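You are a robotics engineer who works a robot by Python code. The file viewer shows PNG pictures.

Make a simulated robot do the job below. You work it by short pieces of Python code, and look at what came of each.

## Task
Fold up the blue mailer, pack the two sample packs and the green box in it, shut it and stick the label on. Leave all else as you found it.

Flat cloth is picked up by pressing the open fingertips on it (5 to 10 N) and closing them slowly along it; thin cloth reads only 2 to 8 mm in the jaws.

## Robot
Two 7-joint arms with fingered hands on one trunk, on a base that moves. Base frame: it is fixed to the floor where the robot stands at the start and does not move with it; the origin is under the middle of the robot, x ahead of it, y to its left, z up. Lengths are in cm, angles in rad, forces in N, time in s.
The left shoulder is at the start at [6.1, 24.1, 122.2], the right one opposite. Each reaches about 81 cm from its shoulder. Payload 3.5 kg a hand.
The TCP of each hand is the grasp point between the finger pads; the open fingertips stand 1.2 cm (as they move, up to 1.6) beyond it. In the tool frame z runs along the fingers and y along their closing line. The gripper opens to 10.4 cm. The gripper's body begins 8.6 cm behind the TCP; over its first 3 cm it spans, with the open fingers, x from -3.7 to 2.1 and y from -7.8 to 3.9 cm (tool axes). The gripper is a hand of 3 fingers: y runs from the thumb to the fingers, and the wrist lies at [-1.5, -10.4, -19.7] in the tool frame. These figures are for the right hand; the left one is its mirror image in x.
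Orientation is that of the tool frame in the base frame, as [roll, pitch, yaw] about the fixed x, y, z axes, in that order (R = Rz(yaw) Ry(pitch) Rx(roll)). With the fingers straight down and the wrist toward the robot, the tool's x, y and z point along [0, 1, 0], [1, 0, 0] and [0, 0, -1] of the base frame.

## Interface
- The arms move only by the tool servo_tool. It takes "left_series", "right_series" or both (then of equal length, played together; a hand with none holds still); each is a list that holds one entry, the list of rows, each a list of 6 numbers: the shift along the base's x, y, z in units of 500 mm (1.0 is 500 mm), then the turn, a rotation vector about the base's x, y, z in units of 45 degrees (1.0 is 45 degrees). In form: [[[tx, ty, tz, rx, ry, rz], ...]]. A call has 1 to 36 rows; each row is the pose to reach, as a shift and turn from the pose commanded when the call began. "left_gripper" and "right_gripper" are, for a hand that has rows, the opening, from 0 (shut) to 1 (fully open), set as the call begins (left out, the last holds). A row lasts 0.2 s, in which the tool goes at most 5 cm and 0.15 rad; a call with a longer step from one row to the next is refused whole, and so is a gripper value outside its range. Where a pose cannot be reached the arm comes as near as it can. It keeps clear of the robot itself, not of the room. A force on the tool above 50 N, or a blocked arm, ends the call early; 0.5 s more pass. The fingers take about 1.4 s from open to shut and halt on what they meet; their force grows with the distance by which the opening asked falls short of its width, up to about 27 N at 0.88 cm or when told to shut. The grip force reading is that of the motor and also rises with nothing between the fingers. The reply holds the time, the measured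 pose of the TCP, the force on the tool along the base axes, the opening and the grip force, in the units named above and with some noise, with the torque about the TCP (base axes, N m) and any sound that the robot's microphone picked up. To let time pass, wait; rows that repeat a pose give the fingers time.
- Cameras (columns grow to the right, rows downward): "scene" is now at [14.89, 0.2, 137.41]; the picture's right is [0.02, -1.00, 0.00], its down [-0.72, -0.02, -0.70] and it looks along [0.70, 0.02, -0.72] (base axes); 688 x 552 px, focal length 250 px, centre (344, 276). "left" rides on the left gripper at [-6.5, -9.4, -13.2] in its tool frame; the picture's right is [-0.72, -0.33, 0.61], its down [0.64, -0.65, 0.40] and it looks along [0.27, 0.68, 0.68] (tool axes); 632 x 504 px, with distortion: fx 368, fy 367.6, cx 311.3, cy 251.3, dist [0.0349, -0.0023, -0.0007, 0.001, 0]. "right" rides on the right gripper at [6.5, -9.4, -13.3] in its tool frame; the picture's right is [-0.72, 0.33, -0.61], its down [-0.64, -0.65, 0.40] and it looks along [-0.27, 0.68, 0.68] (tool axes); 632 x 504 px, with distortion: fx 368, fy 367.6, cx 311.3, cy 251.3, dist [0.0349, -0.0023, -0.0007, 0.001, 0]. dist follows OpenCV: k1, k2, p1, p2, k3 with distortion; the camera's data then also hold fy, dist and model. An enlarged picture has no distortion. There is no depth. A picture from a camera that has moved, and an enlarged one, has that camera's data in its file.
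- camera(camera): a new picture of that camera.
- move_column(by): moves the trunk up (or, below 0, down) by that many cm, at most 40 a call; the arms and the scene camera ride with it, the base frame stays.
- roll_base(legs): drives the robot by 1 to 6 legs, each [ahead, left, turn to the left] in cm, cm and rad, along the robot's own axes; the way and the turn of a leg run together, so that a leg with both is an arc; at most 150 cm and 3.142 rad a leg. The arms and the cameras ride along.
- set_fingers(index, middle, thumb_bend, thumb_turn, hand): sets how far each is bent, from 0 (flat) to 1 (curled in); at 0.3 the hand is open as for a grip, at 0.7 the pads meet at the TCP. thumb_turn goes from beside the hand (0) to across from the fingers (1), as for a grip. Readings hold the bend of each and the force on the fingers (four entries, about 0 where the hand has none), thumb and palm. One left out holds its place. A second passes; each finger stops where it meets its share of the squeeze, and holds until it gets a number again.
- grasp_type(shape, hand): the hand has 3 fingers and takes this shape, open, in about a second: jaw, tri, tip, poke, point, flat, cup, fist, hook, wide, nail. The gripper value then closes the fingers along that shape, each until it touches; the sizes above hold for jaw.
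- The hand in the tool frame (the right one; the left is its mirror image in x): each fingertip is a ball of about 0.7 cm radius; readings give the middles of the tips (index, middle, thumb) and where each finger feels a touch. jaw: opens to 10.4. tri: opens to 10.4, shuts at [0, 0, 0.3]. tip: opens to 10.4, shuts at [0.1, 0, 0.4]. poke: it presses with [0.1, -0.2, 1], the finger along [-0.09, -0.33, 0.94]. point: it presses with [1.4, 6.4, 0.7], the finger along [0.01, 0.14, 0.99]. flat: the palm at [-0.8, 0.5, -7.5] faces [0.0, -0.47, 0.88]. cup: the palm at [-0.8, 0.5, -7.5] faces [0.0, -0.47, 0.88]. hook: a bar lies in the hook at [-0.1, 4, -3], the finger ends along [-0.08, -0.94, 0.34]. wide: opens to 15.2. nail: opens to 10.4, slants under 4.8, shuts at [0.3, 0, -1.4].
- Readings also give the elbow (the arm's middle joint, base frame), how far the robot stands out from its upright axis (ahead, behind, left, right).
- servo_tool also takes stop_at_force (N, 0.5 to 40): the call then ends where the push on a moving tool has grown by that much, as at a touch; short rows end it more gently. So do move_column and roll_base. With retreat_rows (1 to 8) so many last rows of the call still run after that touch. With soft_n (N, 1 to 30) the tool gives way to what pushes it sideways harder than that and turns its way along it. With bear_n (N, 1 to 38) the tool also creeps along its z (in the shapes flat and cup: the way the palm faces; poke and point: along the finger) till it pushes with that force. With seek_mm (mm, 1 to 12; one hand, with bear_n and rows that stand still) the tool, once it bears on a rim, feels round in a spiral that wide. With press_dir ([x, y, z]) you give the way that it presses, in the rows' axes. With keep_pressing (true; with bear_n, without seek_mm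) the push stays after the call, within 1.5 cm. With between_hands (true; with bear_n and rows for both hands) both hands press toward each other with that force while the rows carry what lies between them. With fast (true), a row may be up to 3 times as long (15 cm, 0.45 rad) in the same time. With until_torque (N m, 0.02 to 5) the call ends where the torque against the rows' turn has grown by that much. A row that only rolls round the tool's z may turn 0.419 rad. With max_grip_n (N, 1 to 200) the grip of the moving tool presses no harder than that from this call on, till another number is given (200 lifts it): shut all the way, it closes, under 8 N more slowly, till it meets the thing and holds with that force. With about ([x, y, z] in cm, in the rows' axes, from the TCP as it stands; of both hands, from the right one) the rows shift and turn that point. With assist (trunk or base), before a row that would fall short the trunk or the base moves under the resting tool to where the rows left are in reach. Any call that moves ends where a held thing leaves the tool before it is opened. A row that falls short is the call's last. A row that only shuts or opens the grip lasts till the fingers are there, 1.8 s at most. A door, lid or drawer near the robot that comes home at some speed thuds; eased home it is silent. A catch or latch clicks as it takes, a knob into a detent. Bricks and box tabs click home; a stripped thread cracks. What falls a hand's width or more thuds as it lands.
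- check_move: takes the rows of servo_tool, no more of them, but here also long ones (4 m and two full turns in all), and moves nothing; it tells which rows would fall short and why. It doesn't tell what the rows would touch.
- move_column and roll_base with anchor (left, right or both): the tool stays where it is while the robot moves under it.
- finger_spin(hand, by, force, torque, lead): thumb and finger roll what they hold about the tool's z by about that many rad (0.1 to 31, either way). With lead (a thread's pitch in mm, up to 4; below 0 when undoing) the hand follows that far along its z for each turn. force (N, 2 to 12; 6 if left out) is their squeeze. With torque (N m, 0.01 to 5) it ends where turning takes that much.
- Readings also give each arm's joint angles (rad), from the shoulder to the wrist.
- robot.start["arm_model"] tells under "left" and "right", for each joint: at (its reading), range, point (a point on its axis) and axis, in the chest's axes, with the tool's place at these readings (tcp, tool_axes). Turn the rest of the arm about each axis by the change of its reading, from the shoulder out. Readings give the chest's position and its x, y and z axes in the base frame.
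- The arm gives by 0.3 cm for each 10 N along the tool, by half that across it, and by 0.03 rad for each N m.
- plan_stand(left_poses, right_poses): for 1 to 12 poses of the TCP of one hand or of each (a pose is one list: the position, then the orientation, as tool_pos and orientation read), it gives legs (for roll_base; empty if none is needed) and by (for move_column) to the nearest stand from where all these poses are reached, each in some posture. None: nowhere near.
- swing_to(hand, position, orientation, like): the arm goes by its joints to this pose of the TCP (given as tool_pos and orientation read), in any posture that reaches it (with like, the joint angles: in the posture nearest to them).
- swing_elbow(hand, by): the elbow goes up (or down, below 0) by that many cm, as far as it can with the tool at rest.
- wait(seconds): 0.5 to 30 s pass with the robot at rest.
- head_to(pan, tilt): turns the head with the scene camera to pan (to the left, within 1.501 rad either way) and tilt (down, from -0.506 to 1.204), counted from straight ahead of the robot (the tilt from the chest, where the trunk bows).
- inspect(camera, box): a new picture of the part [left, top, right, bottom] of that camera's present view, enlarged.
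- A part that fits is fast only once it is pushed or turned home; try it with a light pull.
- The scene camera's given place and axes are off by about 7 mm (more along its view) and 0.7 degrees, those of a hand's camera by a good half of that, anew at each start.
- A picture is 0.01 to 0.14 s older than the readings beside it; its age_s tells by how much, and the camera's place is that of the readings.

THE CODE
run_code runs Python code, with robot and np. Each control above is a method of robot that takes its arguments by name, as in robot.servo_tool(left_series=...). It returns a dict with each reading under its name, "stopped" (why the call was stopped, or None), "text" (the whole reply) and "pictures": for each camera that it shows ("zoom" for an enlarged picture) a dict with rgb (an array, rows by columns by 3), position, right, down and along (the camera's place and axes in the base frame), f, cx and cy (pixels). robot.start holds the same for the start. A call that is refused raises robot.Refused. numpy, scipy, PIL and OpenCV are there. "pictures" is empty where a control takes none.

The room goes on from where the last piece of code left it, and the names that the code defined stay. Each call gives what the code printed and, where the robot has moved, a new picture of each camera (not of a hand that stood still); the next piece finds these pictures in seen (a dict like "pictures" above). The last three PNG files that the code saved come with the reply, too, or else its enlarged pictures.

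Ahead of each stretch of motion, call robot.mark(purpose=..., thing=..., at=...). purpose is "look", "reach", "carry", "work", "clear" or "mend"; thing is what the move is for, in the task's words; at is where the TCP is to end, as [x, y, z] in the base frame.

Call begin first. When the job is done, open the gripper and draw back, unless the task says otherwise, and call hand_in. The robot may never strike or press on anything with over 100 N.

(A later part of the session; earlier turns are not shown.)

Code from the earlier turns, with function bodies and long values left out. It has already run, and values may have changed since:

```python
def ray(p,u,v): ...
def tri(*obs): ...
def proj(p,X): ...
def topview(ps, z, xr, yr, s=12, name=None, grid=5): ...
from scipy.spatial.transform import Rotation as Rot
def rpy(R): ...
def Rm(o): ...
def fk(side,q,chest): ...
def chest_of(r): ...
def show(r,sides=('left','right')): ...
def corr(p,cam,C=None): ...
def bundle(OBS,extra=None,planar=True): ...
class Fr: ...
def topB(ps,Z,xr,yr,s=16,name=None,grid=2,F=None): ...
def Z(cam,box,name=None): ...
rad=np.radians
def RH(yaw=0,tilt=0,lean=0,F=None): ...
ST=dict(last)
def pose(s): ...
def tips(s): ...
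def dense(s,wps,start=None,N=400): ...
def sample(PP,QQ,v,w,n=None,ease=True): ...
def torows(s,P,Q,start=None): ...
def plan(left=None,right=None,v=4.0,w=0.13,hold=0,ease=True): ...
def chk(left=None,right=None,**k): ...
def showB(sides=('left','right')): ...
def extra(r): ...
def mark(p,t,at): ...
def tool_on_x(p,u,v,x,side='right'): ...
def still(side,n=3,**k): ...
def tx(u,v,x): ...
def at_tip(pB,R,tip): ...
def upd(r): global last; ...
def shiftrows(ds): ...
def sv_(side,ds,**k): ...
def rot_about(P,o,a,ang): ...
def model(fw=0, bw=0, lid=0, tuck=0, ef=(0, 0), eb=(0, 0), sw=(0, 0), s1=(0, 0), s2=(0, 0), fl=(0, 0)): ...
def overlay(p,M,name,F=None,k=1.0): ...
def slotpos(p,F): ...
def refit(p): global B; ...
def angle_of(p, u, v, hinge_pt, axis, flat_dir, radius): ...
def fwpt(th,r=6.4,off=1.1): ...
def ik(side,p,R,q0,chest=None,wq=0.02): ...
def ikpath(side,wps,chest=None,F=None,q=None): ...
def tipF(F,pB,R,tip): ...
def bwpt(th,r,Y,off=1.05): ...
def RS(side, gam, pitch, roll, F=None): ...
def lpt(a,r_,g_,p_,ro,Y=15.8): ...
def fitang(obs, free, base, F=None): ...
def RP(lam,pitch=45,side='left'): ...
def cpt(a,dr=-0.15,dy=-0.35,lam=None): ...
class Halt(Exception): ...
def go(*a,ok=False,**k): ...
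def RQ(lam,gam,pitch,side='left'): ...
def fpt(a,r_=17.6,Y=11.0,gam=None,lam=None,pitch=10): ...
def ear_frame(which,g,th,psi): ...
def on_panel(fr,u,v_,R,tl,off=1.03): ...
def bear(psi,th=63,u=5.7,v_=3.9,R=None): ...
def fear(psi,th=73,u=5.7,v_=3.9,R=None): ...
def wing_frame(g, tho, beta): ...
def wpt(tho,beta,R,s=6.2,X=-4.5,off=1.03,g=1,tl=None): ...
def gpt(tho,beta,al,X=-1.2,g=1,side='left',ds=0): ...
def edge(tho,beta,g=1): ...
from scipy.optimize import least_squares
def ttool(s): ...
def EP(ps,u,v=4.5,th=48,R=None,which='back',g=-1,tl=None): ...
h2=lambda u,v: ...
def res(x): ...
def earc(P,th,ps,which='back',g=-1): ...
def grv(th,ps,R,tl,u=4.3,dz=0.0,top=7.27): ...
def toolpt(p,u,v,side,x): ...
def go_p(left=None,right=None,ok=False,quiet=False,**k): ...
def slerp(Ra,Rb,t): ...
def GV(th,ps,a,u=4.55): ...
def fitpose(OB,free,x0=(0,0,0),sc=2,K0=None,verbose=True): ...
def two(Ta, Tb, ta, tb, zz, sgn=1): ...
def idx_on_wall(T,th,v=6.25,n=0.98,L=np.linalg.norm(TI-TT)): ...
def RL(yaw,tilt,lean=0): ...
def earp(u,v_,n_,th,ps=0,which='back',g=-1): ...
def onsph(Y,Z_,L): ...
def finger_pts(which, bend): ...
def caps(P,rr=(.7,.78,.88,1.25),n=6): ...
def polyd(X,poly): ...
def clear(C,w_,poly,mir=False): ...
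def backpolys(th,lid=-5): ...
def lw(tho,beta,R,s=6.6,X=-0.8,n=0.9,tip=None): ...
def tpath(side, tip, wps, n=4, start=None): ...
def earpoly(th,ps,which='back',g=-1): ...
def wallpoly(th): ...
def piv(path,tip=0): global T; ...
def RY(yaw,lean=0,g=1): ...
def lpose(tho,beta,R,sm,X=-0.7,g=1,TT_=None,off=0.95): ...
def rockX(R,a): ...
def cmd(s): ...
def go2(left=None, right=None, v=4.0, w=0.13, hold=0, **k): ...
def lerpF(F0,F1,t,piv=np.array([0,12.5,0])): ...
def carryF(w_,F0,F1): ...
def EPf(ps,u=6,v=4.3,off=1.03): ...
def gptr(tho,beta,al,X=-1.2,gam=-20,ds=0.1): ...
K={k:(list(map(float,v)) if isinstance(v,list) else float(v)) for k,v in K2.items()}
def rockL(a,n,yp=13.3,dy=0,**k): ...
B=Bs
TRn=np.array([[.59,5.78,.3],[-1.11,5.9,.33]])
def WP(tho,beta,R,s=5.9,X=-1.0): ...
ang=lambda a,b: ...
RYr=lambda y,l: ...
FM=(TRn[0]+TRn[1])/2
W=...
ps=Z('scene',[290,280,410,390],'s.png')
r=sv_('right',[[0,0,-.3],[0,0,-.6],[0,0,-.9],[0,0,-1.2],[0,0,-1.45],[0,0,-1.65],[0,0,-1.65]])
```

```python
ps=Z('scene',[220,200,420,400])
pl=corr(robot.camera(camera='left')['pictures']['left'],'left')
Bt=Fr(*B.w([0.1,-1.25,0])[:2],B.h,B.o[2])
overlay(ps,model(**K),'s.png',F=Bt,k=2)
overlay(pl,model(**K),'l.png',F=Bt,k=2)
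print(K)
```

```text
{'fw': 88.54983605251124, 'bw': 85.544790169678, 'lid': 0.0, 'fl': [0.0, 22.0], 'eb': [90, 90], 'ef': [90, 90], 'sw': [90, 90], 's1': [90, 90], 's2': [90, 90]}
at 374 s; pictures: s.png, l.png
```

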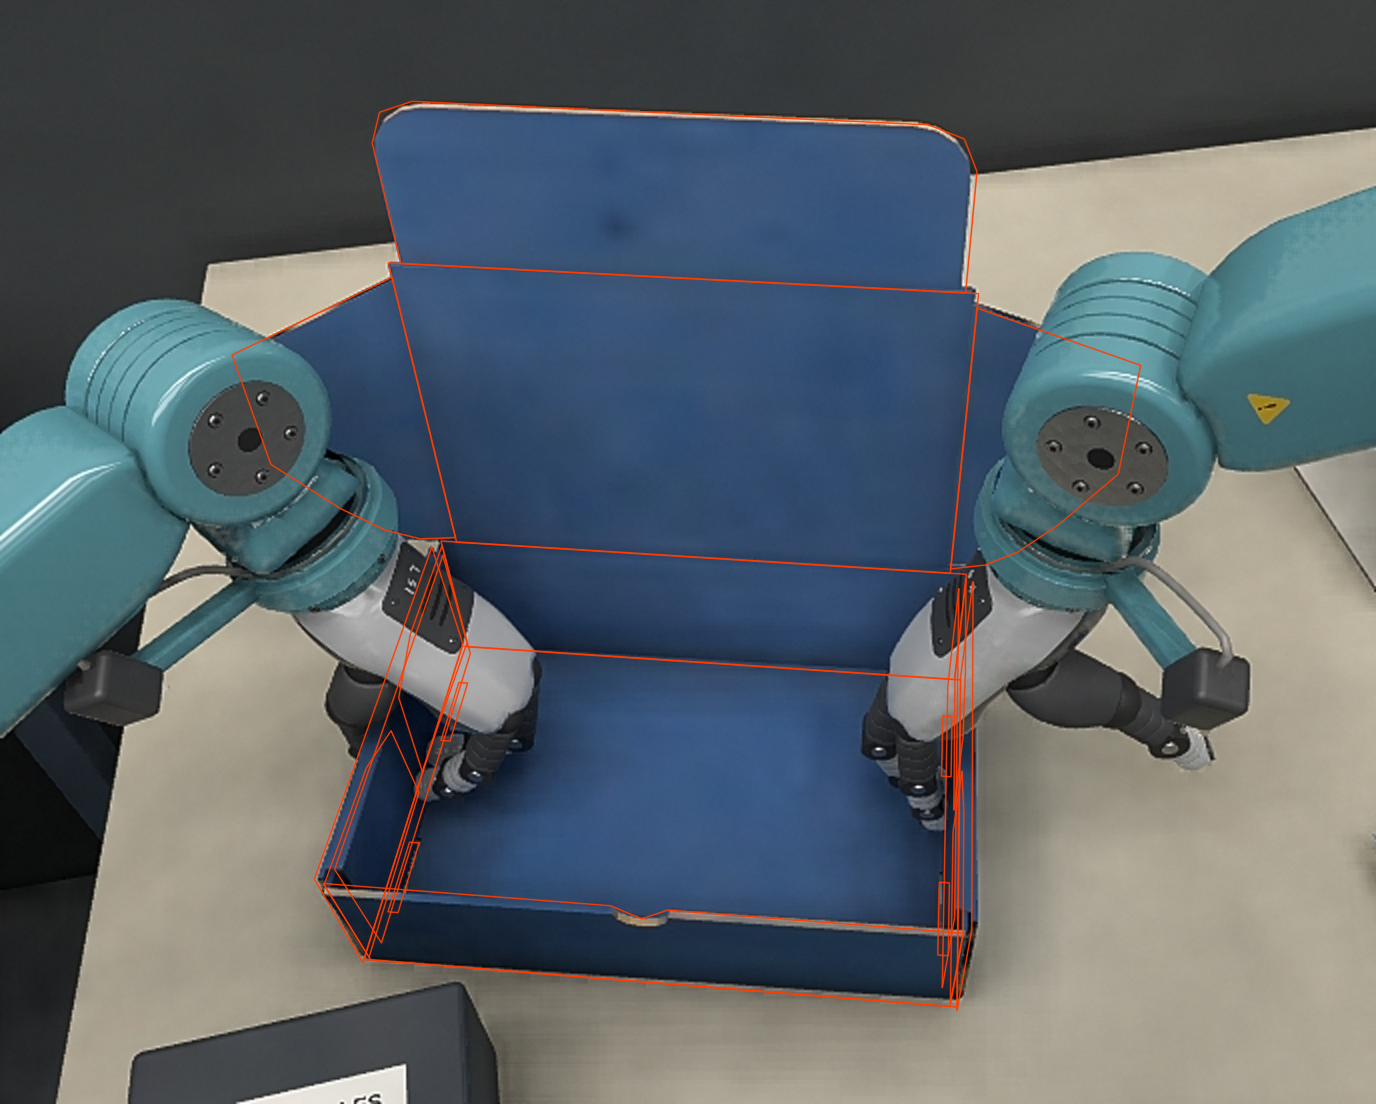

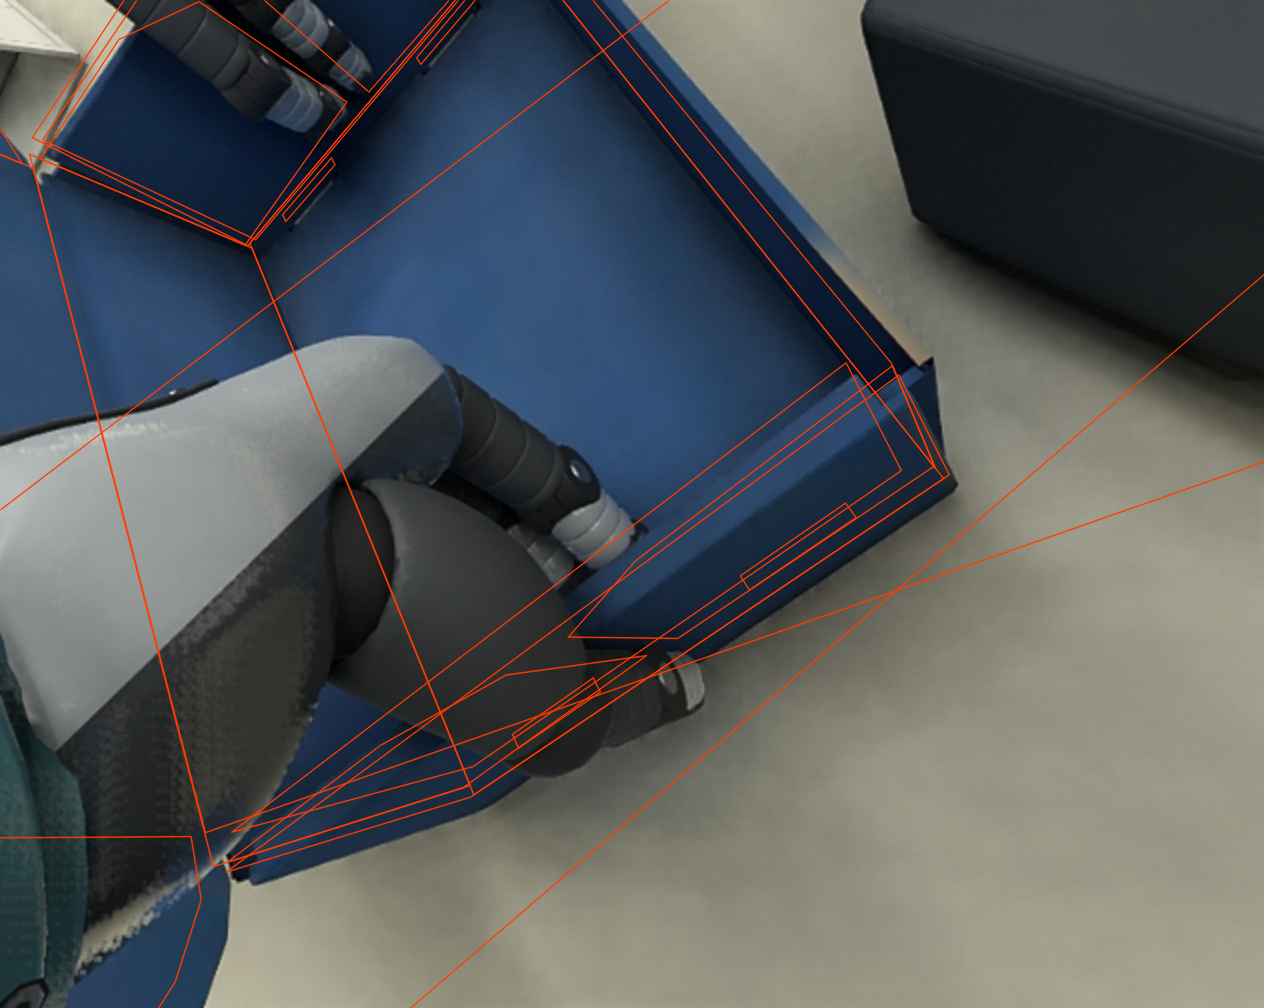

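```python
B=Fr(*Bt.w([0,0.25,0])[:2],Bt.h,Bt.o[2])
def lidH(bw=None):
    bw=K['bw'] if bw is None else bw
    return np.array([8.1+7.8*np.cos(rad(bw)),0,7.8*np.sin(rad(bw))])
uu=lambda a:np.array([-np.sin(rad(a)),0,np.cos(rad(a))])
mm=lambda a:np.array([-np.cos(rad(a)),0,-np.sin(rad(a))])
EY=np.array([0,1.,0])
def Rline(e_w,z_w,e_t):
    e_w=e_w/np.linalg.norm(e_w); z=z_w-e_w*(z_w@e_w); z/=np.linalg.norm(z)
    e_t=e_t/np.linalg.norm(e_t); z0=np.array([0,0,1.])-e_t*e_t[2]; z0/=np.linalg.norm(z0)
    return B.R@np.stack([np.cross(e_w,z),e_w,z],1)@np.stack([np.cross(e_t,z0),e_t,z0],1).T
TW=np.array([[.6,4.1,.45],[-1.15,4.1,.43],[-.05,-4.15,.3]])
def wrench(al,ph,d=5.0,gam=22,gap=0,Yt=-9.3,offi=1.05):
    H=lidH(); C=H+16*uu(al); Ti=C+d*uu(al+ph)-(offi+gap)*mm(al+ph); D=np.linalg.norm(TW[0]-TW[2])
    zw=np.array([np.sin(rad(gam)),np.cos(rad(gam)),0])
    def f(r_):
        Tt=H+r_*uu(al)+(0.72+gap)*mm(al)+Yt*EY; T=Ti+EY*(Yt-(Ti[0]-Tt[0])*np.tan(rad(gam))); return Tt,T
    from scipy.optimize import brentq
    r_=brentq(lambda r_:np.linalg.norm(np.subtract(*f(r_)))-D,2,15.5); Tt,T=f(r_)
    R=Rline(T-Tt,zw,TW[0]-TW[2]); return at_tip(Tt,R,TW[2])
S0=wrench(-4,0,gap=1.2,offi=1.3,d=4.6)
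Sout=(S0[0]-S0[1][:,2]*6.0,S0[1])
WT=[wrench(-3,0,d=4.8,offi=1.45)]+[wrench(-1,ph,offi=o) for ph,o in((12,1.5),(25,1.5),(40,1.4),(55,1.3),(70,1.15),(85,1.05),(96,1.0),(104,1.0))]
p0,R0_=pose('right')
rel1=(p0+B.R@[0,1.5,0.6],R0_)
rel2=at_tip(np.array([0,-9.6,10.0]),RYr(90,-12),FM)
rel3=at_tip(np.array([1.5,-11.5,19.0]),RYr(88,40),FM)
WA=[rel1,rel2,rel3,Sout]
for w_ in WA+[S0]+WT: print(B.b(w_[0]+TW@w_[1].T).round(1).tolist(),'wr',B.b(w_[0]+w_[1]@[-1.5,-10.4,-19.7]).round(0),'cam',B.b(w_[0]+w_[1]@[6.5,-9.4,-13.3]).round(0),'body',B.b(w_[0]+w_[1]@[-2.8,-6.8,-8.6]).round(1))
ikpath('right',WA+[S0]+WT[::2])
print(robot.check_move(**plan(None,WA+[S0],v=4,w=.14))['text'])
```

```text
[[-0.6, -11.5, 3.9], [1.2, -11.5, 3.9], [0.0, -18.7, 7.9]] wr [  1. -15.  29.] cam [ -7. -17.  22.] body [  2.7 -16.8  17.1]
[[-0.9, -11.3, 10.2], [0.9, -11.3, 10.2], [-0.2, -19.4, 12.1]] wr [  1. -21.  33.] cam [ -7. -22.  26.] body [  2.5 -20.1  21.3]
[[0.6, -12.7, 17.8], [2.3, -12.8, 17.8], [0.9, -19.2, 12.6]] wr [  2. -37.  24.] cam [ -6. -32.  20.] body [  3.6 -27.   17.7]
[[10.3, -16.8, 28.1], [11.5, -17.3, 26.9], [5.4, -14.8, 21.7]] wr [ -5. -32.  16.] cam [ -8. -24.  22.] body [  2.2 -23.1  17.7]
[[12.6, -11.3, 28.2], [13.8, -11.8, 26.9], [7.8, -9.3, 21.8]] wr [ -3. -26.  16.] cam [ -5. -19.  22.] body [  4.5 -17.5  17.8]
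[[11.2, -10.3, 28.5], [12.7, -11.0, 27.8], [8.7, -9.3, 20.7]] wr [ -0. -27.  14.] cam [ -4. -19.  18.] body [  6.6 -18.   17. ]
[[9.5, -9.8, 29.0], [11.1, -10.5, 28.5], [8.2, -9.3, 20.8]] wr [  1. -28.  14.] cam [ -4. -19.  17.] body [  6.7 -18.2  17.4]
[[8.3, -9.3, 29.0], [9.9, -10.0, 28.8], [8.2, -9.3, 20.7]] wr [  2. -28.  14.] cam [ -3. -19.  16.] body [  7.2 -18.4  17.6]
[[6.9, -8.8, 28.5], [8.5, -9.5, 28.7], [8.2, -9.3, 20.4]] wr [  3. -29.  14.] cam [ -2. -20.  14.] body [  7.7 -18.6  17.8]
[[5.7, -8.3, 27.8], [7.3, -8.9, 28.2], [8.2, -9.3, 19.9]] wr [  4. -29.  14.] cam [ -1. -20.  13.] body [  8.  -18.8  17.9]
[[4.7, -7.9, 26.6], [6.2, -8.5, 27.3], [8.2, -9.3, 19.2]] wr [  4. -29.  14.] cam [ -1. -20.  12.] body [  8.2 -18.9  17.7]
[[4.1, -7.7, 25.3], [5.6, -8.3, 26.1], [8.2, -9.3, 18.3]] wr [  5. -29.  13.] cam [  0. -21.  10.] body [  8.3 -18.9  17.1]
[[3.9, -7.6, 24.3], [5.3, -8.2, 25.2], [8.2, -9.3, 17.4]] wr [  5. -29.  12.] cam [  0. -21.   9.] body [  8.3 -18.9  16.3]
[[3.9, -7.6, 23.6], [5.3, -8.2, 24.5], [8.1, -9.3, 16.7]] wr [  5. -29.  12.] cam [  0. -21.   9.] body [  8.3 -18.9  15.6]
tcp [ -0.  -14.9   6.2] err 0.0 0 q [ 1.8   0.22 -2.25  1.55 -1.36  0.78  2.84] elb [ -7. -36.  45.] wr [  1. -15.  29.] d 46
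tcp [ -0.3 -15.2  11.5] err 0.0 0 q [ 1.84  0.5  -2.12  1.74 -1.28  0.68  2.68] elb [ -9. -44.  46.] wr [  1. -21.  33.] d 42
tcp [  1.  -16.2  15.5] err 0.0 0 q [ 1.02  0.89 -1.28  1.62 -0.52  0.76  1.53] elb [-19. -54.  31.] wr [  2. -37.  24.] d 44
tcp [  7.9 -16.2  24.7] err 0.0 0 q [ 0.23  0.4  -0.38  1.72 -0.07  0.4   1.44] elb [-31. -44.  15.] wr [ -5. -32.  16.] d 42
tcp [ 10.3 -10.7  24.8] err 0.0 0 q [ 0.34  0.26 -0.45  1.61 -0.12  0.37  1.39] elb [-28. -39.  15.] wr [ -3. -26.  16.] d 44
tcp [ 10.1 -10.3  24.5] err 0.0 0 q [ 0.42  0.24 -0.45  1.42 -0.21  0.69  1.22] elb [-26. -39.  16.] wr [ -0. -27.  14.] d 48
tcp [ 8.4 -9.8 24.8] err 0.0 0 q [ 0.47  0.25 -0.46  1.34 -0.31  0.91  1.05] elb [-24. -39.  16.] wr [  2. -28.  14.] d 49
tcp [ 7.1 -9.2 23.9] err 0.0 0 q [ 0.55  0.26 -0.48  1.23 -0.41  1.12  0.84] elb [-22. -39.  17.] wr [  4. -29.  14.] d 51
tcp [ 6.2 -8.9 22. ] err 0.0 0 q [ 0.59  0.26 -0.5   1.14 -0.49  1.27  0.68] elb [-21. -39.  18.] wr [  5. -29.  13.] d 52
tcp [ 6.1 -8.9 20.3] err 0.0 0 q [ 0.6   0.24 -0.51  1.06 -0.5   1.33  0.62] elb [-21. -38.  18.] wr [  5. -29.  12.] d 53
every row is in reach
right fingertips at the last pose, as now bent (base frame): [[85.0, -11.2, 109.0], [86.2, -11.7, 107.9], [77.6, -8.7, 100.0]]
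at 376 s; pictures: scene, right
```

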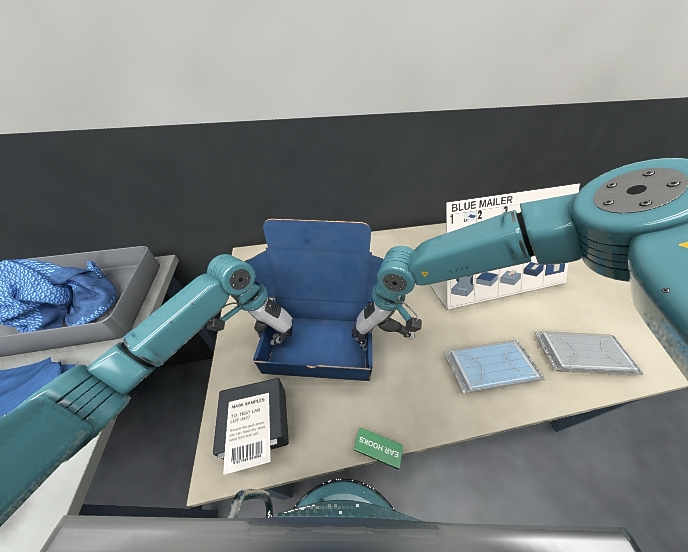

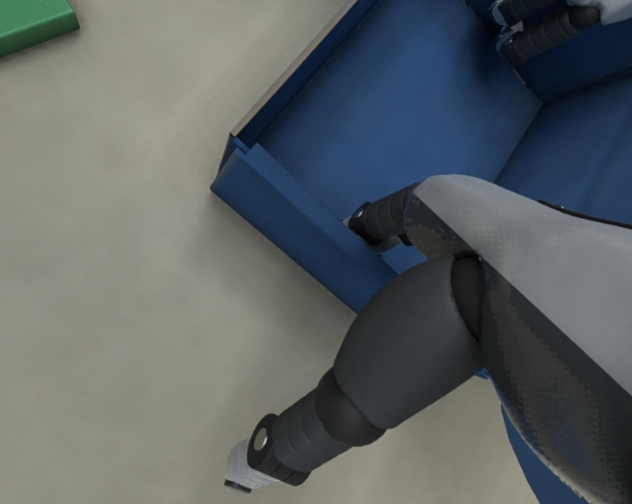

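```python
mark('reach','tuck flap of the lid',Sout[0])
r=go2(right=WA,v=4.0,w=.14); showB(['left'])
ps=Z('scene',[220,200,420,400]); pr=corr(robot.camera(camera='right')['pictures']['right'],'right')
overlay(ps,model(**K),'s.png',k=2); overlay(pr,model(**K),'r.png',k=2)
```

```text
> right joints allow a turn about the tool's z of: [3.142, -6.283]
right B [  7.69 -17.15  24.58] tips [[11.27, -18.04, 29.26], [12.4, -18.45, 28.02], [3.75, -15.64, 20.28]] F [0.5, -0.3, 0.4] open 9.76 g 0.1 ff [0.0, 0.1, 0.1, 0.0, 0.1, 0.1] elb [42.84, -46.82, 98.92] q [0.333, 0.613, -0.597, 1.73, 0.424, 0.443, 1.098]
left B [-0.2  12.5   2.44] tips [[-0.85, 11.82, 1.92], [0.92, 11.71, 1.8], [-0.3, 13.66, 2.61]] F [0.1, -8.8, 21.6] open 0.83 g 26.8 ff [28.0, 14.2, 0.0, 0.0, 34.0, 0.1] elb [48.8, 30.79, 102.13] q [0.73, 0.508, -0.735, 1.562, 0.998, -1.548, -0.923]
at 382 s; pictures: scene, right, s.png, r.png
```

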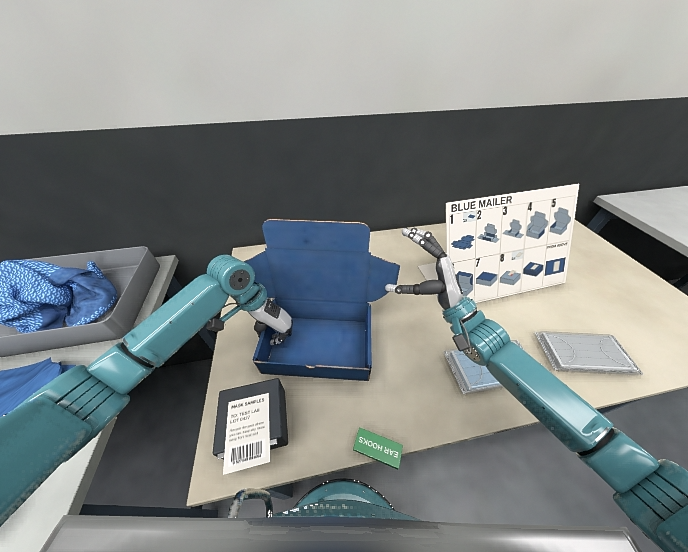

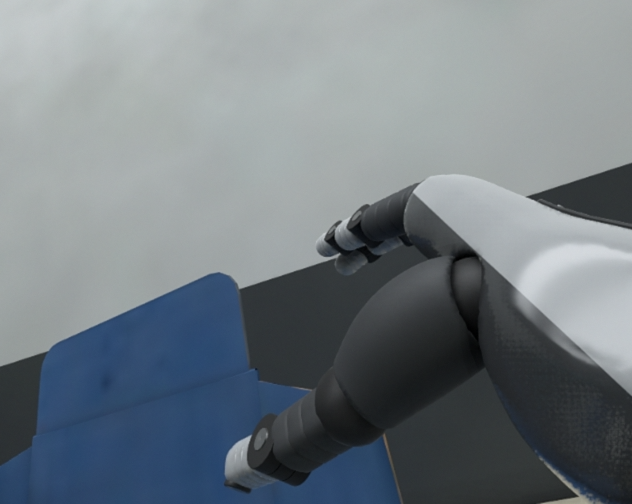

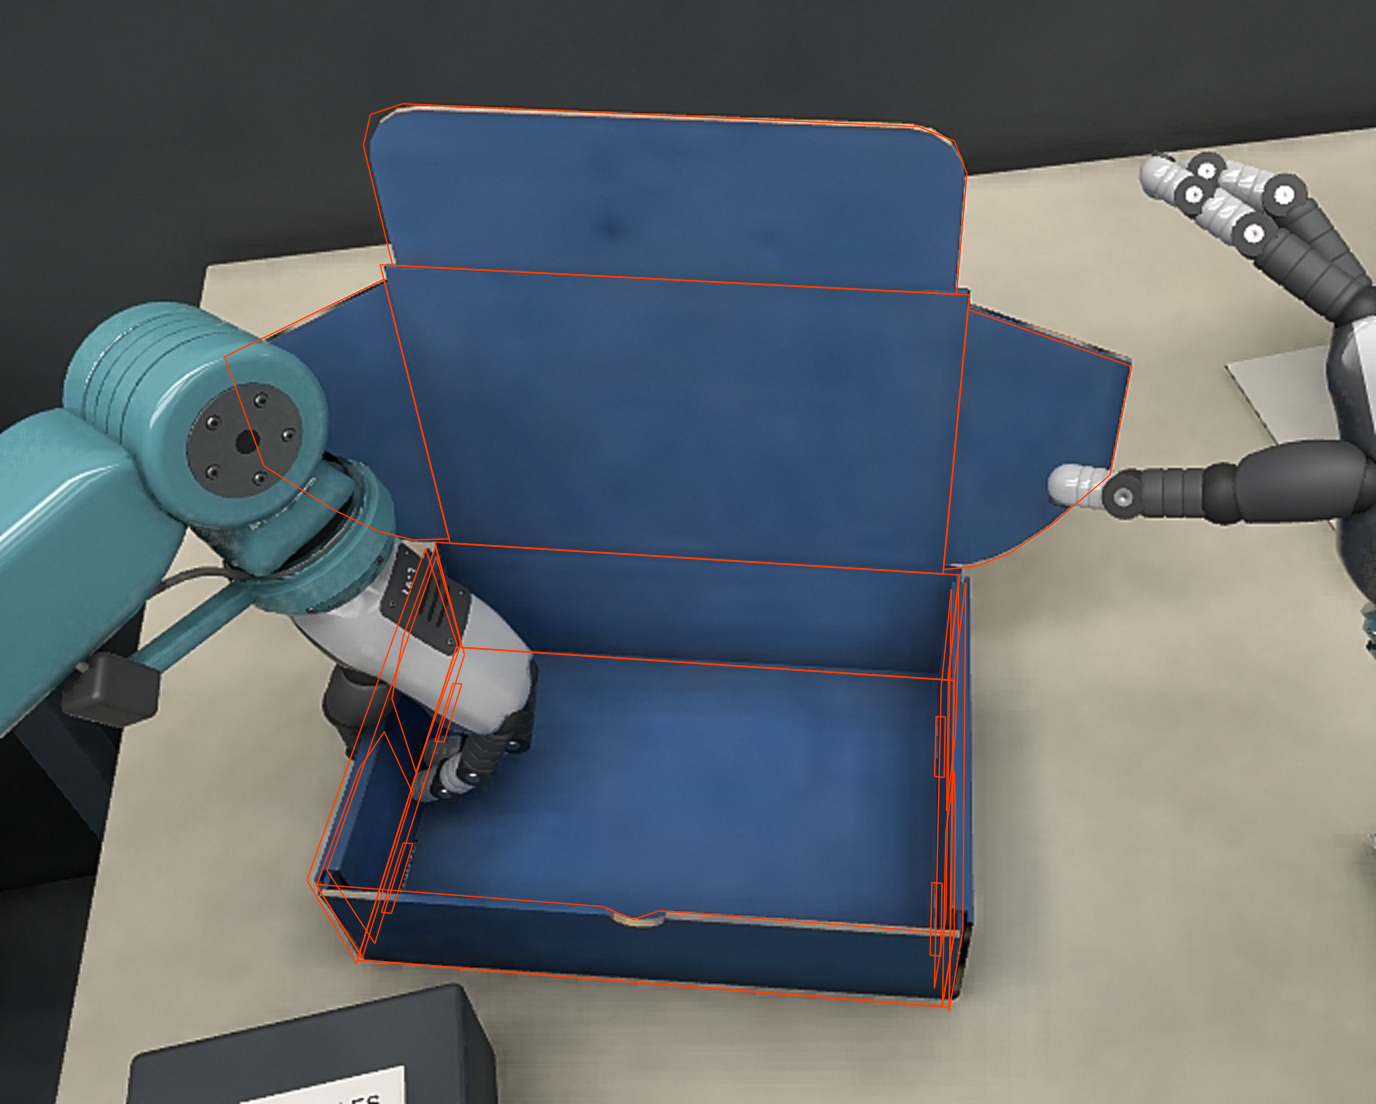

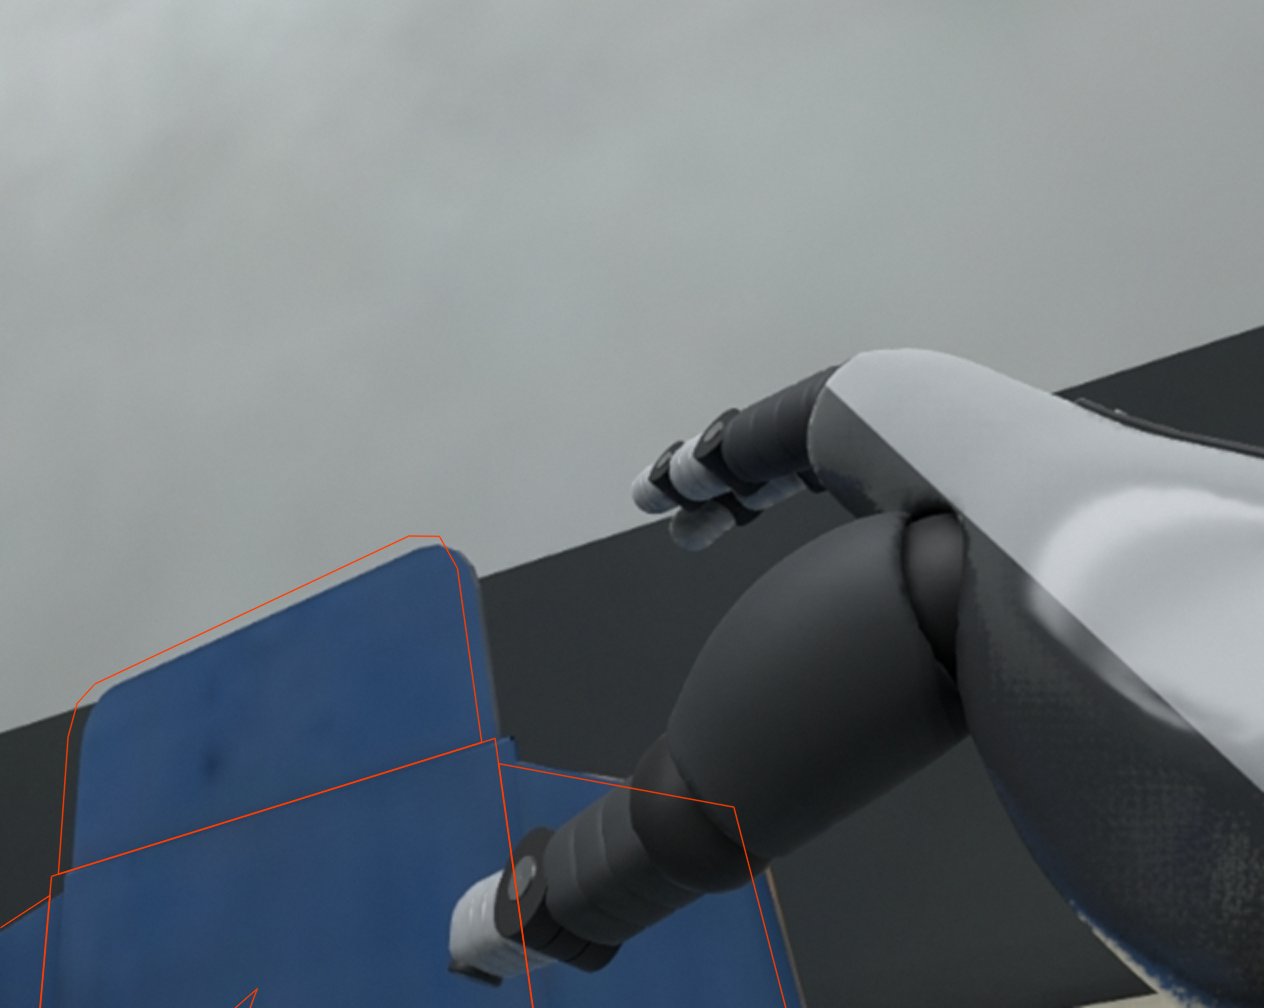

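```python
M=model(**K)
for nm,a,b,m_ in(('lid R',(968,291),(513,738),M['lid'][1]),('lid L',(387,266),(64,877),M['lid'][2]),('flap root',(969,304),(516,762),M['fl0'][6])):
    t=tri((ps,*h2(*a)),(pr,*h2(*b))); print(nm,B.b(t[0]).round(2),t[1],'model',m_.round(2))
print(B.b(tips('right')).round(2)); 
for X in tips('right'): print(proj(pr,X)*2,proj(ps,X)*2)
```

```text
lid R [ 10.53 -11.72  23.53] [0.13, 0.13] model [  9.95 -11.65  23.73]
lid L [10.25 11.47 23.5 ] [0.08, 0.08] model [ 9.95 11.65 23.73]
flap root [ 10.44 -11.77  22.89] [0.08, 0.08] model [  9.89 -11.65  23.03]
[[ 11.27 -18.04  29.26]
 [ 12.4  -18.45  28.02]
 [  3.75 -15.64  20.28]]
[[653.29 487.6 ]] [[1156.89  162.93]]
[[693.23 526.8 ]] [[1159.65  173.26]]
[[485.98 927.22]] [[1068.02  478.52]]
at 382 s; pictures: none, as the robot has not moved
```

```python
S0=wrench(-6,0,gap=1.2,offi=1.3,d=4.6)
WT=[wrench(-5,0,d=4.8,offi=1.45)]+[wrench(a,ph,offi=o) for a,ph,o in((-3,12,1.5),(-2,25,1.5),(-2,40,1.4),(-2,55,1.3),(-2,70,1.15),(-2,85,1.05),(-2,96,1.0),(-2,104,1.0))]
mark('reach','tuck flap of the lid',S0[0])
r=go(right=[S0],v=2.2,right_gripper=0.45)
print(ttool('right').round(2))
mark('work','crease the tuck flap of the lid',WT[4][0])
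r=go(right=WT[:5],v=1.2,w=.1,ok=True); print(ST['right_touch'],ttool('right').round(2)); showB(['left'])
K.update(lid=2.5,tuck=55)
ps=Z('scene',[220,180,420,380]); overlay(ps,model(**K),'s.png',k=2)
```

```text
> right joints allow a turn about the tool's z of: [0.873, -4.712]
right B [ 10.84 -10.5   24.65] tips [[13.27, -11.22, 28.01], [14.48, -11.63, 26.76], [8.36, -9.14, 21.98]] F [0.8, 0.2, -0.6] open 6.7 g 0.0 ff [0.0, 0.0, 0.0, 0.1, 0.0, 0.0] elb [45.13, -39.64, 96.56] q [0.417, 0.367, -0.613, 1.6, 0.401, 0.361, 0.997]
[[ 0.65  4.15  0.32]
 [-1.14  4.19  0.4 ]
 [ 0.04 -3.88  0.27]]
  > right joints allow a turn about the tool's z of: [1.745, -3.665]
right B [ 7.23 -9.7  24.18] tips [[6.07, -8.98, 28.27], [7.58, -9.55, 28.52], [8.03, -9.56, 20.27]] F [-2.5, -6.0, 2.5] open 6.94 g 0.0 ff [10.1, 0.1, 0.0, 0.0, 7.4, 0.0] elb [51.0, -40.1, 99.65] q [0.646, 0.398, -0.771, 1.23, -0.042, 1.082, 0.663]
[[0.96, 4.35, -0.92], None, [-0.27, -4.38, 1.21]] [[ 0.49  4.27  0.37]
 [-1.14  4.19  0.4 ]
 [ 0.12 -3.98  0.29]]
left B [-0.17 12.81  2.54] tips [[-0.81, 12.12, 2.02], [0.98, 12.16, 1.89], [-0.41, 14.04, 2.75]] F [-0.6, 2.9, 21.3] open 0.84 g 27.0 ff [29.2, 8.2, 0.0, 0.0, 41.4, 0.2] elb [48.58, 31.27, 102.23] q [0.726, 0.517, -0.728, 1.56, 0.998, -1.545, -0.927]
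at 387 s; pictures: scene, right, left, s.png
```

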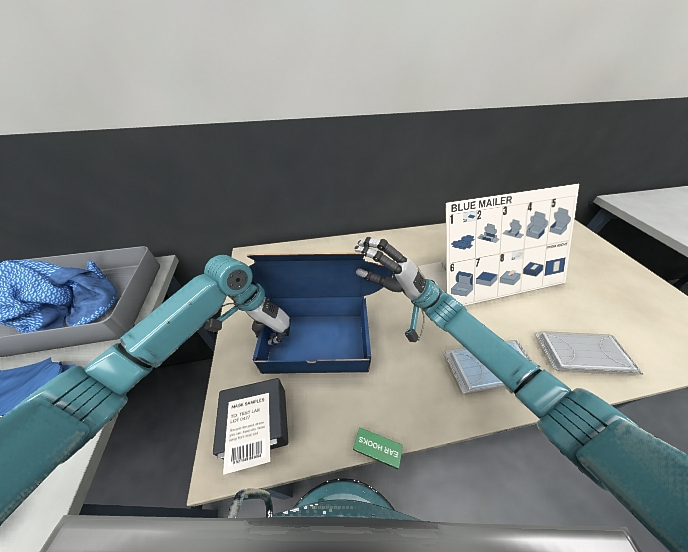

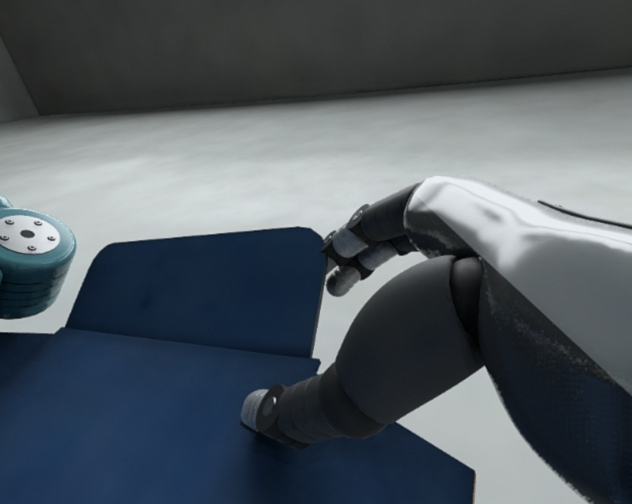

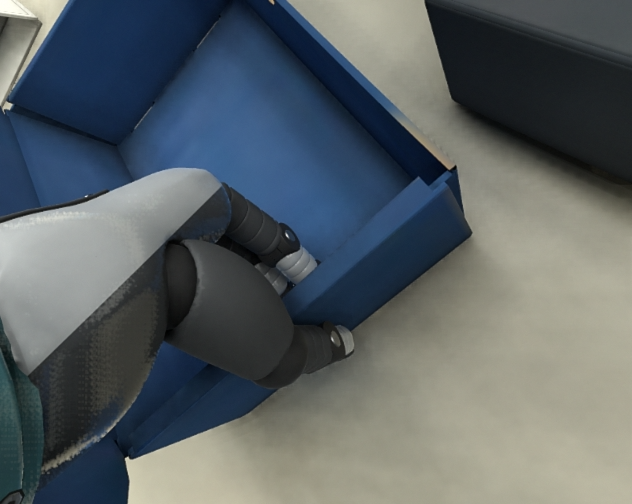

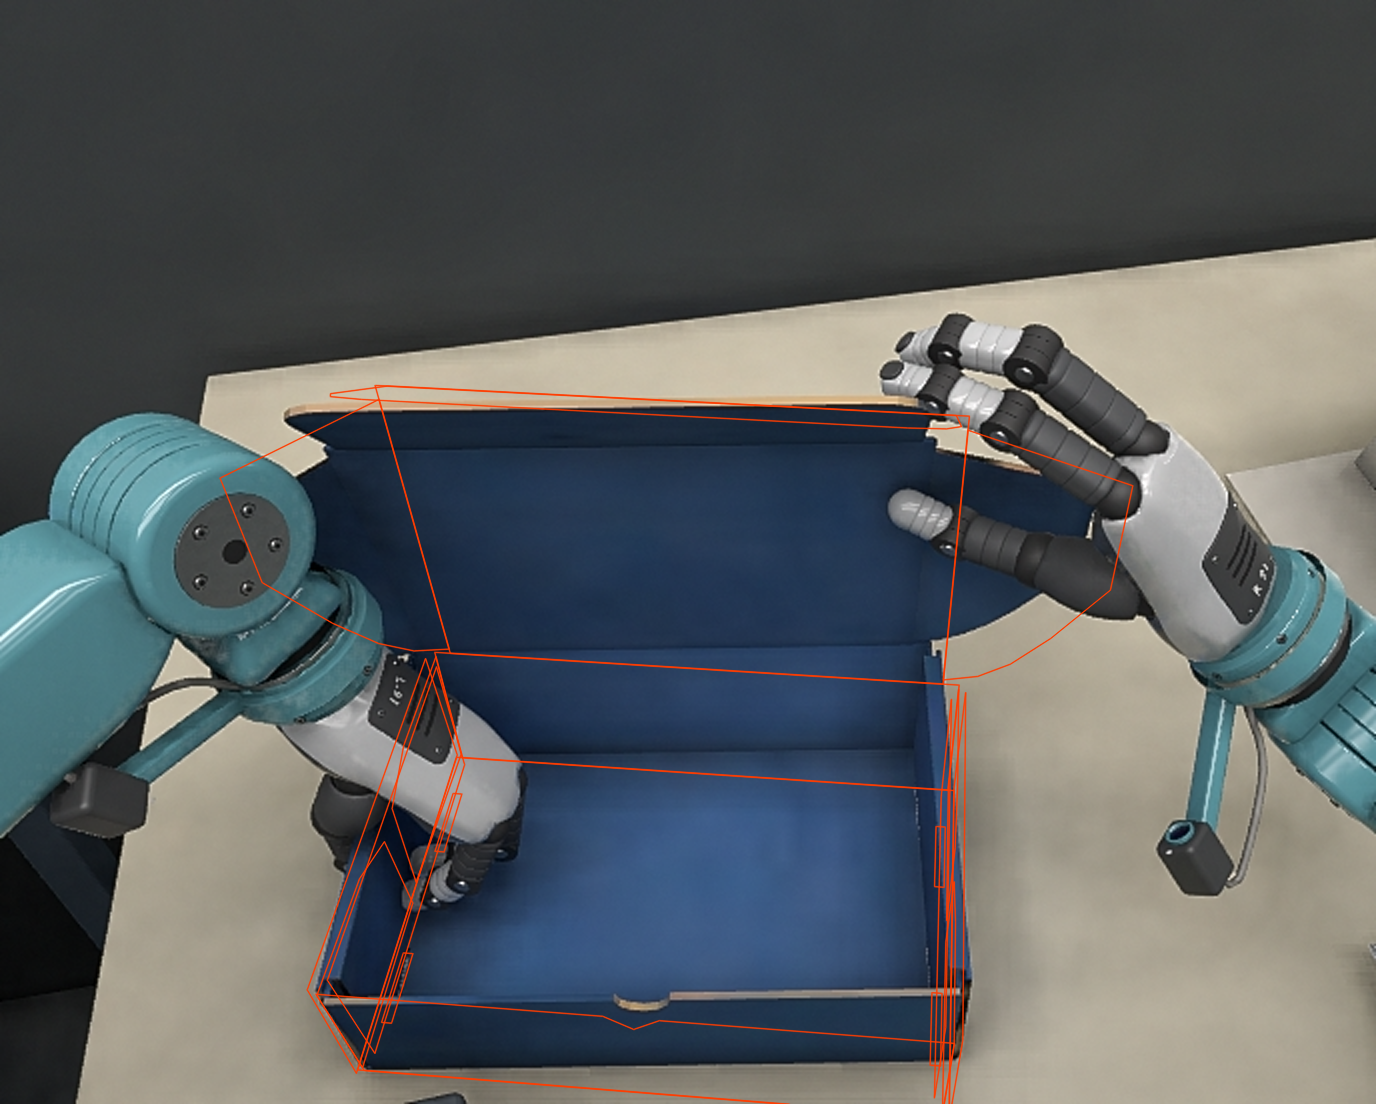

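```python
pr=corr(seen['right'],'right')
def fitB(OB,free,x0=(0,0,0),K0=None,tilt=False):
    K0=K0 or K
    def mk(x):
        k={a:(list(b) if isinstance(b,(tuple,list)) else b) for a,b in K0.items()}
        for n,v in zip(free,x):
            if n in('fl0','fl1'): k['fl'][int(n[-1])]=float(v)
            else: k[n]=float(v)
        return k
    g0=lambda n:K0['fl'][int(n[-1])] if n in('fl0','fl1') else K0.get(n,0)
    def fr(x): o=B.w([x[0],x[1],0]); return Fr(o[0],o[1],B.h+rad(x[2]),B.o[2])
    def res(x):
        M=model(**mk(x[4:])); F=fr(x); out=[]
        for p,n,i,u,v in OB:
            X=np.array(i,float) if n=='pt' else M[n][i]
            if tilt: X=rot_about(X[None],np.array([0,13.,0]),[-1,0,0],x[3])[0]
            out.append((proj(p,F.w(X))[0]-[u,v])*(0.4 if p.get('hand') else 1))
        return np.r_[np.concatenate(out),x[3]*.01]
    s=least_squares(res,np.r_[x0,0,[g0(n)+.1 for n in free]],loss='soft_l1',f_scale=1.5)
    print('shift',s.x[:3].round(2),'tilt',s.x[3].round(1),dict(zip(free,s.x[4:].round(1).tolist())),'res',np.linalg.norm(s.fun[:-1].reshape(-1,2),axis=1).round(1).tolist())
    return fr(s.x),mk(s.x[4:])
pr['hand']=1
S=lambda n,i,u,v:(ps,n,i,*h2(u,v))
OB=[S('front',5,322,996),S('front',1,962,990),S('back',1,933,648),S('lid',1,936,438),S('lid',2,324,449),S('pt',(8.1,-11.8,0),912,748),S('pt',(-8.35,12.7,-.2),366,1069),S('pt',(-8.35,-12.7,-.2),958,1057),S('tuck',4,305,412),S('tuck',3,895,403),
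    (pr,'lid',1,320,360),(pr,'lid',2,53,333),(pr,'tuck',4,110,243),(pr,'tuck',3,301,227),(pr,'fl0',5,474,471)]
B2,K2=fitB(OB,['bw','lid','tuck','fw'],tilt=True)
print(B2.b(tips('right')).round(2))
```

```text
shift [1.54 0.55 5.53] tilt 0.0 {'bw': 89.1, 'lid': 10.9, 'tuck': 28.8, 'fw': 84.4} res [1.5, 1.2, 2.2, 1.1, 2.0, 2.5, 0.2, 2.4, 5.7, 3.9, 1.6, 5.3, 2.8, 4.1, 2.3]
[[  3.58  -9.93  28.27]
 [  5.03 -10.64  28.52]
 [  5.48 -10.69  20.27]]
at 387 s; pictures: none, as the robot has not moved
```

```python
B=B2; K=K2
def lidc(X,al,ph):
    H=lidH(); C=H+16*uu(al); return dict(r=(X-H)@uu(al),nl=(X-H)@mm(al),d=(X-C)@uu(al+ph),nt=-(X-C)@mm(al+ph))
al0=K['lid']+K['bw']-90; T0=B.b(tips('right')); print(al0,[{k:round(v,2) for k,v in lidc(x,al0,K['tuck']).items()} for x in T0])
p0,Rw=pose('right'); tt=ttool('right')
def wrench2(al,ph,d=5.2,offi=1.3,offt=.72,dy=-.5):
    H=lidH(); C=H+16*uu(al); Ti=C+d*uu(al+ph)-offi*mm(al+ph)
    v0=(T0[0]-T0[2])*[1,0,1]; D=np.linalg.norm(v0)
    from scipy.optimize import brentq
    f=lambda r_:H+r_*uu(al)+offt*mm(al)
    r_=brentq(lambda r_:np.linalg.norm(Ti-f(r_))-D,2,15.5); v=Ti-f(r_)
    a=np.arctan2(v[0],v[2])-np.arctan2(v0[0],v0[2])
    R=B.R@Rot.from_euler('y',a).as_matrix()@B.R.T@Rw
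    return at_tip(f(r_)+EY*(T0[2,1]+dy),R,tt[2])
WT=[wrench2(a,ph,offi=o) for a,ph,o in((10,40,1.3),(9,55,1.25),(8,70,1.15),(6,85,1.05),(4,96,1.0),(2,104,1.0))]
for w_ in WT: print(B.b(w_[0]+tt@w_[1].T).round(1).tolist(),'wr',B.b(w_[0]+w_[1]@[-1.5,-10.4,-19.7]).round(0),'cam',B.b(w_[0]+w_[1]@[6.5,-9.4,-13.3]).round(0),'body',B.b(w_[0]+w_[1]@[-2.8,-6.8,-8.6]).round(1))
ikpath('right',WT[::2]+WT[-1:])
```

```text
9.969602535092363 [{'r': np.float64(20.97), 'nl': np.float64(1.02), 'd': np.float64(4.84), 'nt': np.float64(1.5)}, {'r': np.float64(20.96), 'nl': np.float64(-0.45), 'd': np.float64(4.13), 'nt': np.float64(2.79)}, {'r': np.float64(12.76), 'nl': np.float64(0.54), 'd': np.float64(-2.58), 'nt': np.float64(-2.04)}]
[[2.3, -10.4, 27.9], [3.7, -11.1, 28.3], [5.3, -11.2, 20.2]] wr [ -0. -30.  13.] cam [ -4. -21.  12.] body [  4.7 -20.6  17.7]
[[1.6, -10.4, 27.0], [2.9, -11.1, 27.6], [5.6, -11.2, 19.8]] wr [  1. -30.  12.] cam [ -3. -21.  10.] body [  5.4 -20.6  17.2]
[[1.1, -10.4, 25.8], [2.4, -11.1, 26.6], [5.9, -11.2, 19.1]] wr [  2. -30.  11.] cam [ -1. -21.   9.] body [  6.  -20.6  16.5]
[[1.3, -10.4, 24.7], [2.5, -11.1, 25.5], [6.4, -11.2, 18.2]] wr [  3. -30.  10.] cam [ -0. -21.   7.] body [  6.6 -20.6  15.6]
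[[1.8, -10.4, 23.8], [3.0, -11.1, 24.7], [6.8, -11.2, 17.3]] wr [  4. -30.   9.] cam [  0. -21.   7.] body [  7.  -20.6  14.7]
[[2.4, -10.4, 23.3], [3.6, -11.1, 24.1], [7.2, -11.2, 16.6]] wr [  4. -30.   8.] cam [  0. -21.   6.] body [  7.3 -20.6  14. ]
tcp [  4.  -11.2  24. ] err 0.0 0 q [ 0.66  0.38 -0.76  1.16 -0.08  1.22  0.58] elb [-25. -40.  20.] wr [ -0. -30.  13.] d 52
tcp [  3.7 -11.2  22.5] err 0.0 0 q [ 0.76  0.27 -0.77  0.86 -0.15  1.53  0.4 ] elb [-23. -37.  21.] wr [  3. -30.  11.] d 55
tcp [  4.5 -11.2  20.6] err 0.0 0 q [ 0.84  0.17 -0.79  0.57 -0.17  1.71  0.33] elb [-21. -34.  22.] wr [  4. -30.   9.] d 57
tcp [  5.  -11.2  20. ] err 0.0 0 q [ 0.86  0.15 -0.79  0.49 -0.17  1.74  0.35] elb [-20. -33.  22.] wr [  4. -30.   8.] d 58
at 387 s; pictures: none, as the robot has not moved
```

```python
def onTuck(al,ph,R,d=5.2,off=1.05,Y=-10.3,tip=None):
    H=lidH(); C=H+16*uu(al); return at_tip(C+d*uu(al+ph)-off*mm(al+ph)+Y*EY,R,tt[0] if tip is None else tip)
rz=lambda R,a:B.R@Rot.from_euler('z',rad(a)).as_matrix()@B.R.T@R
W=[wrench2(10,40,dy=-.35),wrench2(9,55,offi=1.25,dy=-.4)]
R70=wrench2(8,70,offi=1.15)[1]
W+=[onTuck(8,70,rz(R70,-3),off=1.15),onTuck(7,85,rz(R70,-6)),onTuck(6,96,rz(R70,-8)),onTuck(5,105,rz(R70,-9))]
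for w_,(a,ph) in zip(W,((10,40),(9,55),(8,70),(7,85),(6,96),(5,105))):
    X=B.b(w_[0]+tt@w_[1].T); print(X.round(1).tolist(),'thumb off %.2f mid off %.2f'%(lidc(X[2],a,ph)['nl'],lidc(X[1],a,ph)['nt']),'wr',B.b(w_[0]+w_[1]@[-1.5,-10.4,-19.7]).round(0),'cam',B.b(w_[0]+w_[1]@[6.5,-9.4,-13.3]).round(0))
ikpath('right',W[1:]); print(robot.check_move(**plan(None,W,v=1,w=.1))['text'])
```

```text
[[2.3, -10.3, 27.9], [3.7, -11.0, 28.3], [5.3, -11.0, 20.2]] thumb off 0.72 mid off 2.55 wr [ -0. -30.  13.] cam [ -4. -21.  12.]
[[1.6, -10.3, 27.0], [2.9, -11.0, 27.6], [5.6, -11.1, 19.8]] thumb off 0.72 mid off 2.40 wr [  1. -30.  12.] cam [ -3. -21.  10.]
[[1.1, -10.3, 25.8], [2.4, -11.1, 26.6], [5.9, -11.3, 19.1]] thumb off 0.77 mid off 2.16 wr [  1. -30.  11.] cam [ -2. -21.   9.]
[[1.0, -10.3, 24.5], [2.2, -11.1, 25.3], [5.7, -11.6, 17.8]] thumb off 1.29 mid off 1.79 wr [  0. -30.   9.] cam [ -2. -20.   7.]
[[1.2, -10.3, 23.7], [2.4, -11.2, 24.4], [5.8, -11.7, 16.9]] thumb off 1.41 mid off 1.57 wr [ -0. -30.   8.] cam [ -3. -20.   6.]
[[1.6, -10.3, 22.9], [2.7, -11.2, 23.7], [6.2, -11.8, 16.2]] thumb off 1.32 mid off 1.40 wr [ -0. -30.   8.] cam [ -2. -20.   6.]
tcp [  3.8 -11.1  23.4] err 0.0 0 q [ 0.71  0.33 -0.77  1.02 -0.11  1.38  0.48] elb [-24. -38.  20.] wr [  1. -30.  12.] d 53
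tcp [  3.6 -11.3  22.5] err 0.0 0 q [ 0.71  0.3  -0.75  0.95 -0.15  1.46  0.36] elb [-24. -38.  20.] wr [  1. -30.  11.] d 54
tcp [  3.5 -11.4  21.2] err 0.0 0 q [ 0.67  0.3  -0.74  0.96 -0.15  1.44  0.31] elb [-25. -38.  19.] wr [  0. -30.   9.] d 54
tcp [  3.7 -11.5  20.3] err 0.0 0 q [ 0.66  0.29 -0.73  0.94 -0.15  1.44  0.27] elb [-25. -37.  19.] wr [ -0. -30.   8.] d 54
tcp [  4.  -11.5  19.6] err 0.0 0 q [ 0.66  0.27 -0.73  0.9  -0.15  1.45  0.25] elb [-25. -37.  19.] wr [ -0. -30.   8.] d 55
every row is in reach
right fingertips at the last pose, as now bent (base frame): [[75.7, -7.4, 102.9], [76.8, -8.3, 103.8], [80.6, -8.9, 96.3]]
at 387 s; pictures: scene
```

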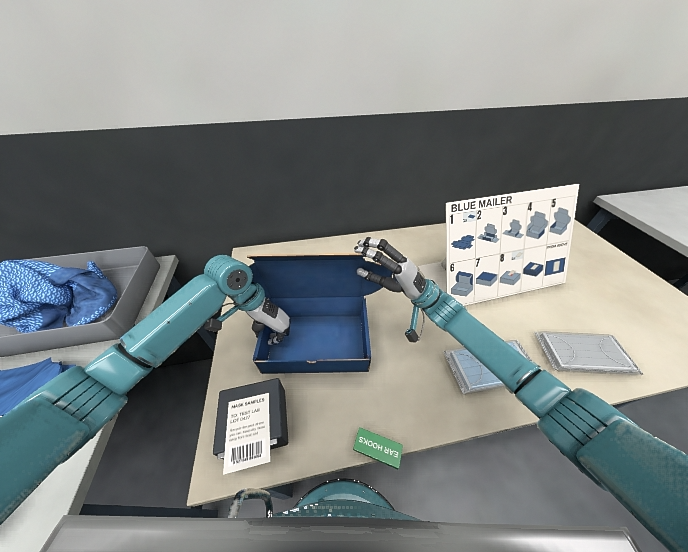

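```python
mark('work','crease the tuck flap of the lid',W[-1][0])
r=go(right=W,v=.9,w=.09,stop_at_force=9,ok=True); print(ST['right_touch'],ttool('right').round(2)); showB(['left'])
K.update(lid=6,tuck=105)
ps=Z('scene',[220,190,420,390]); overlay(ps,model(**K),'s.png',k=2)
```

```text
STOPPED stopped in row 9 (right hand): the force on the tool changed by as much as was asked; the commanded pose now lies on the row's line, as far along as the tool got
  > right joints allow a turn about the tool's z of: [2.094, -3.142]
  > the left wrist leant on something, up to 11 N
  > stopped in row 9 (right hand): the force on the tool changed by as much as was asked; the commanded pose now lies on the row's line, as far along as the tool got
right B [  3.66 -11.21  21.03] tips [[0.99, -10.03, 24.77], [2.35, -10.85, 25.07], [5.87, -11.33, 17.65]] F [-1.0, -5.2, 4.7] open 6.93 g 0.5 ff [7.2, 0.0, 0.1, 0.0, 2.5, 0.1] elb [51.16, -37.24, 99.07] q [0.646, 0.297, -0.723, 0.99, -0.161, 1.401, 0.278]
[[0.74, 4.54, -1.02], None, [-0.23, -4.33, 1.27]] [[ 0.44  4.71  0.29]
 [-1.06  4.11  0.39]
 [ 0.24 -4.02  0.41]]
left B [-0.52 12.37  2.53] tips [[-1.23, 11.76, 2.01], [0.55, 11.72, 1.95], [-0.64, 13.62, 2.74]] F [0.2, -2.8, 23.0] open 0.83 g 27.0 ff [29.5, 9.9, 0.1, 0.0, 37.3, 0.0] elb [48.46, 31.14, 102.33] q [0.728, 0.513, -0.731, 1.56, 0.997, -1.546, -0.922]
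at 390 s; pictures: scene, right, s.png
```

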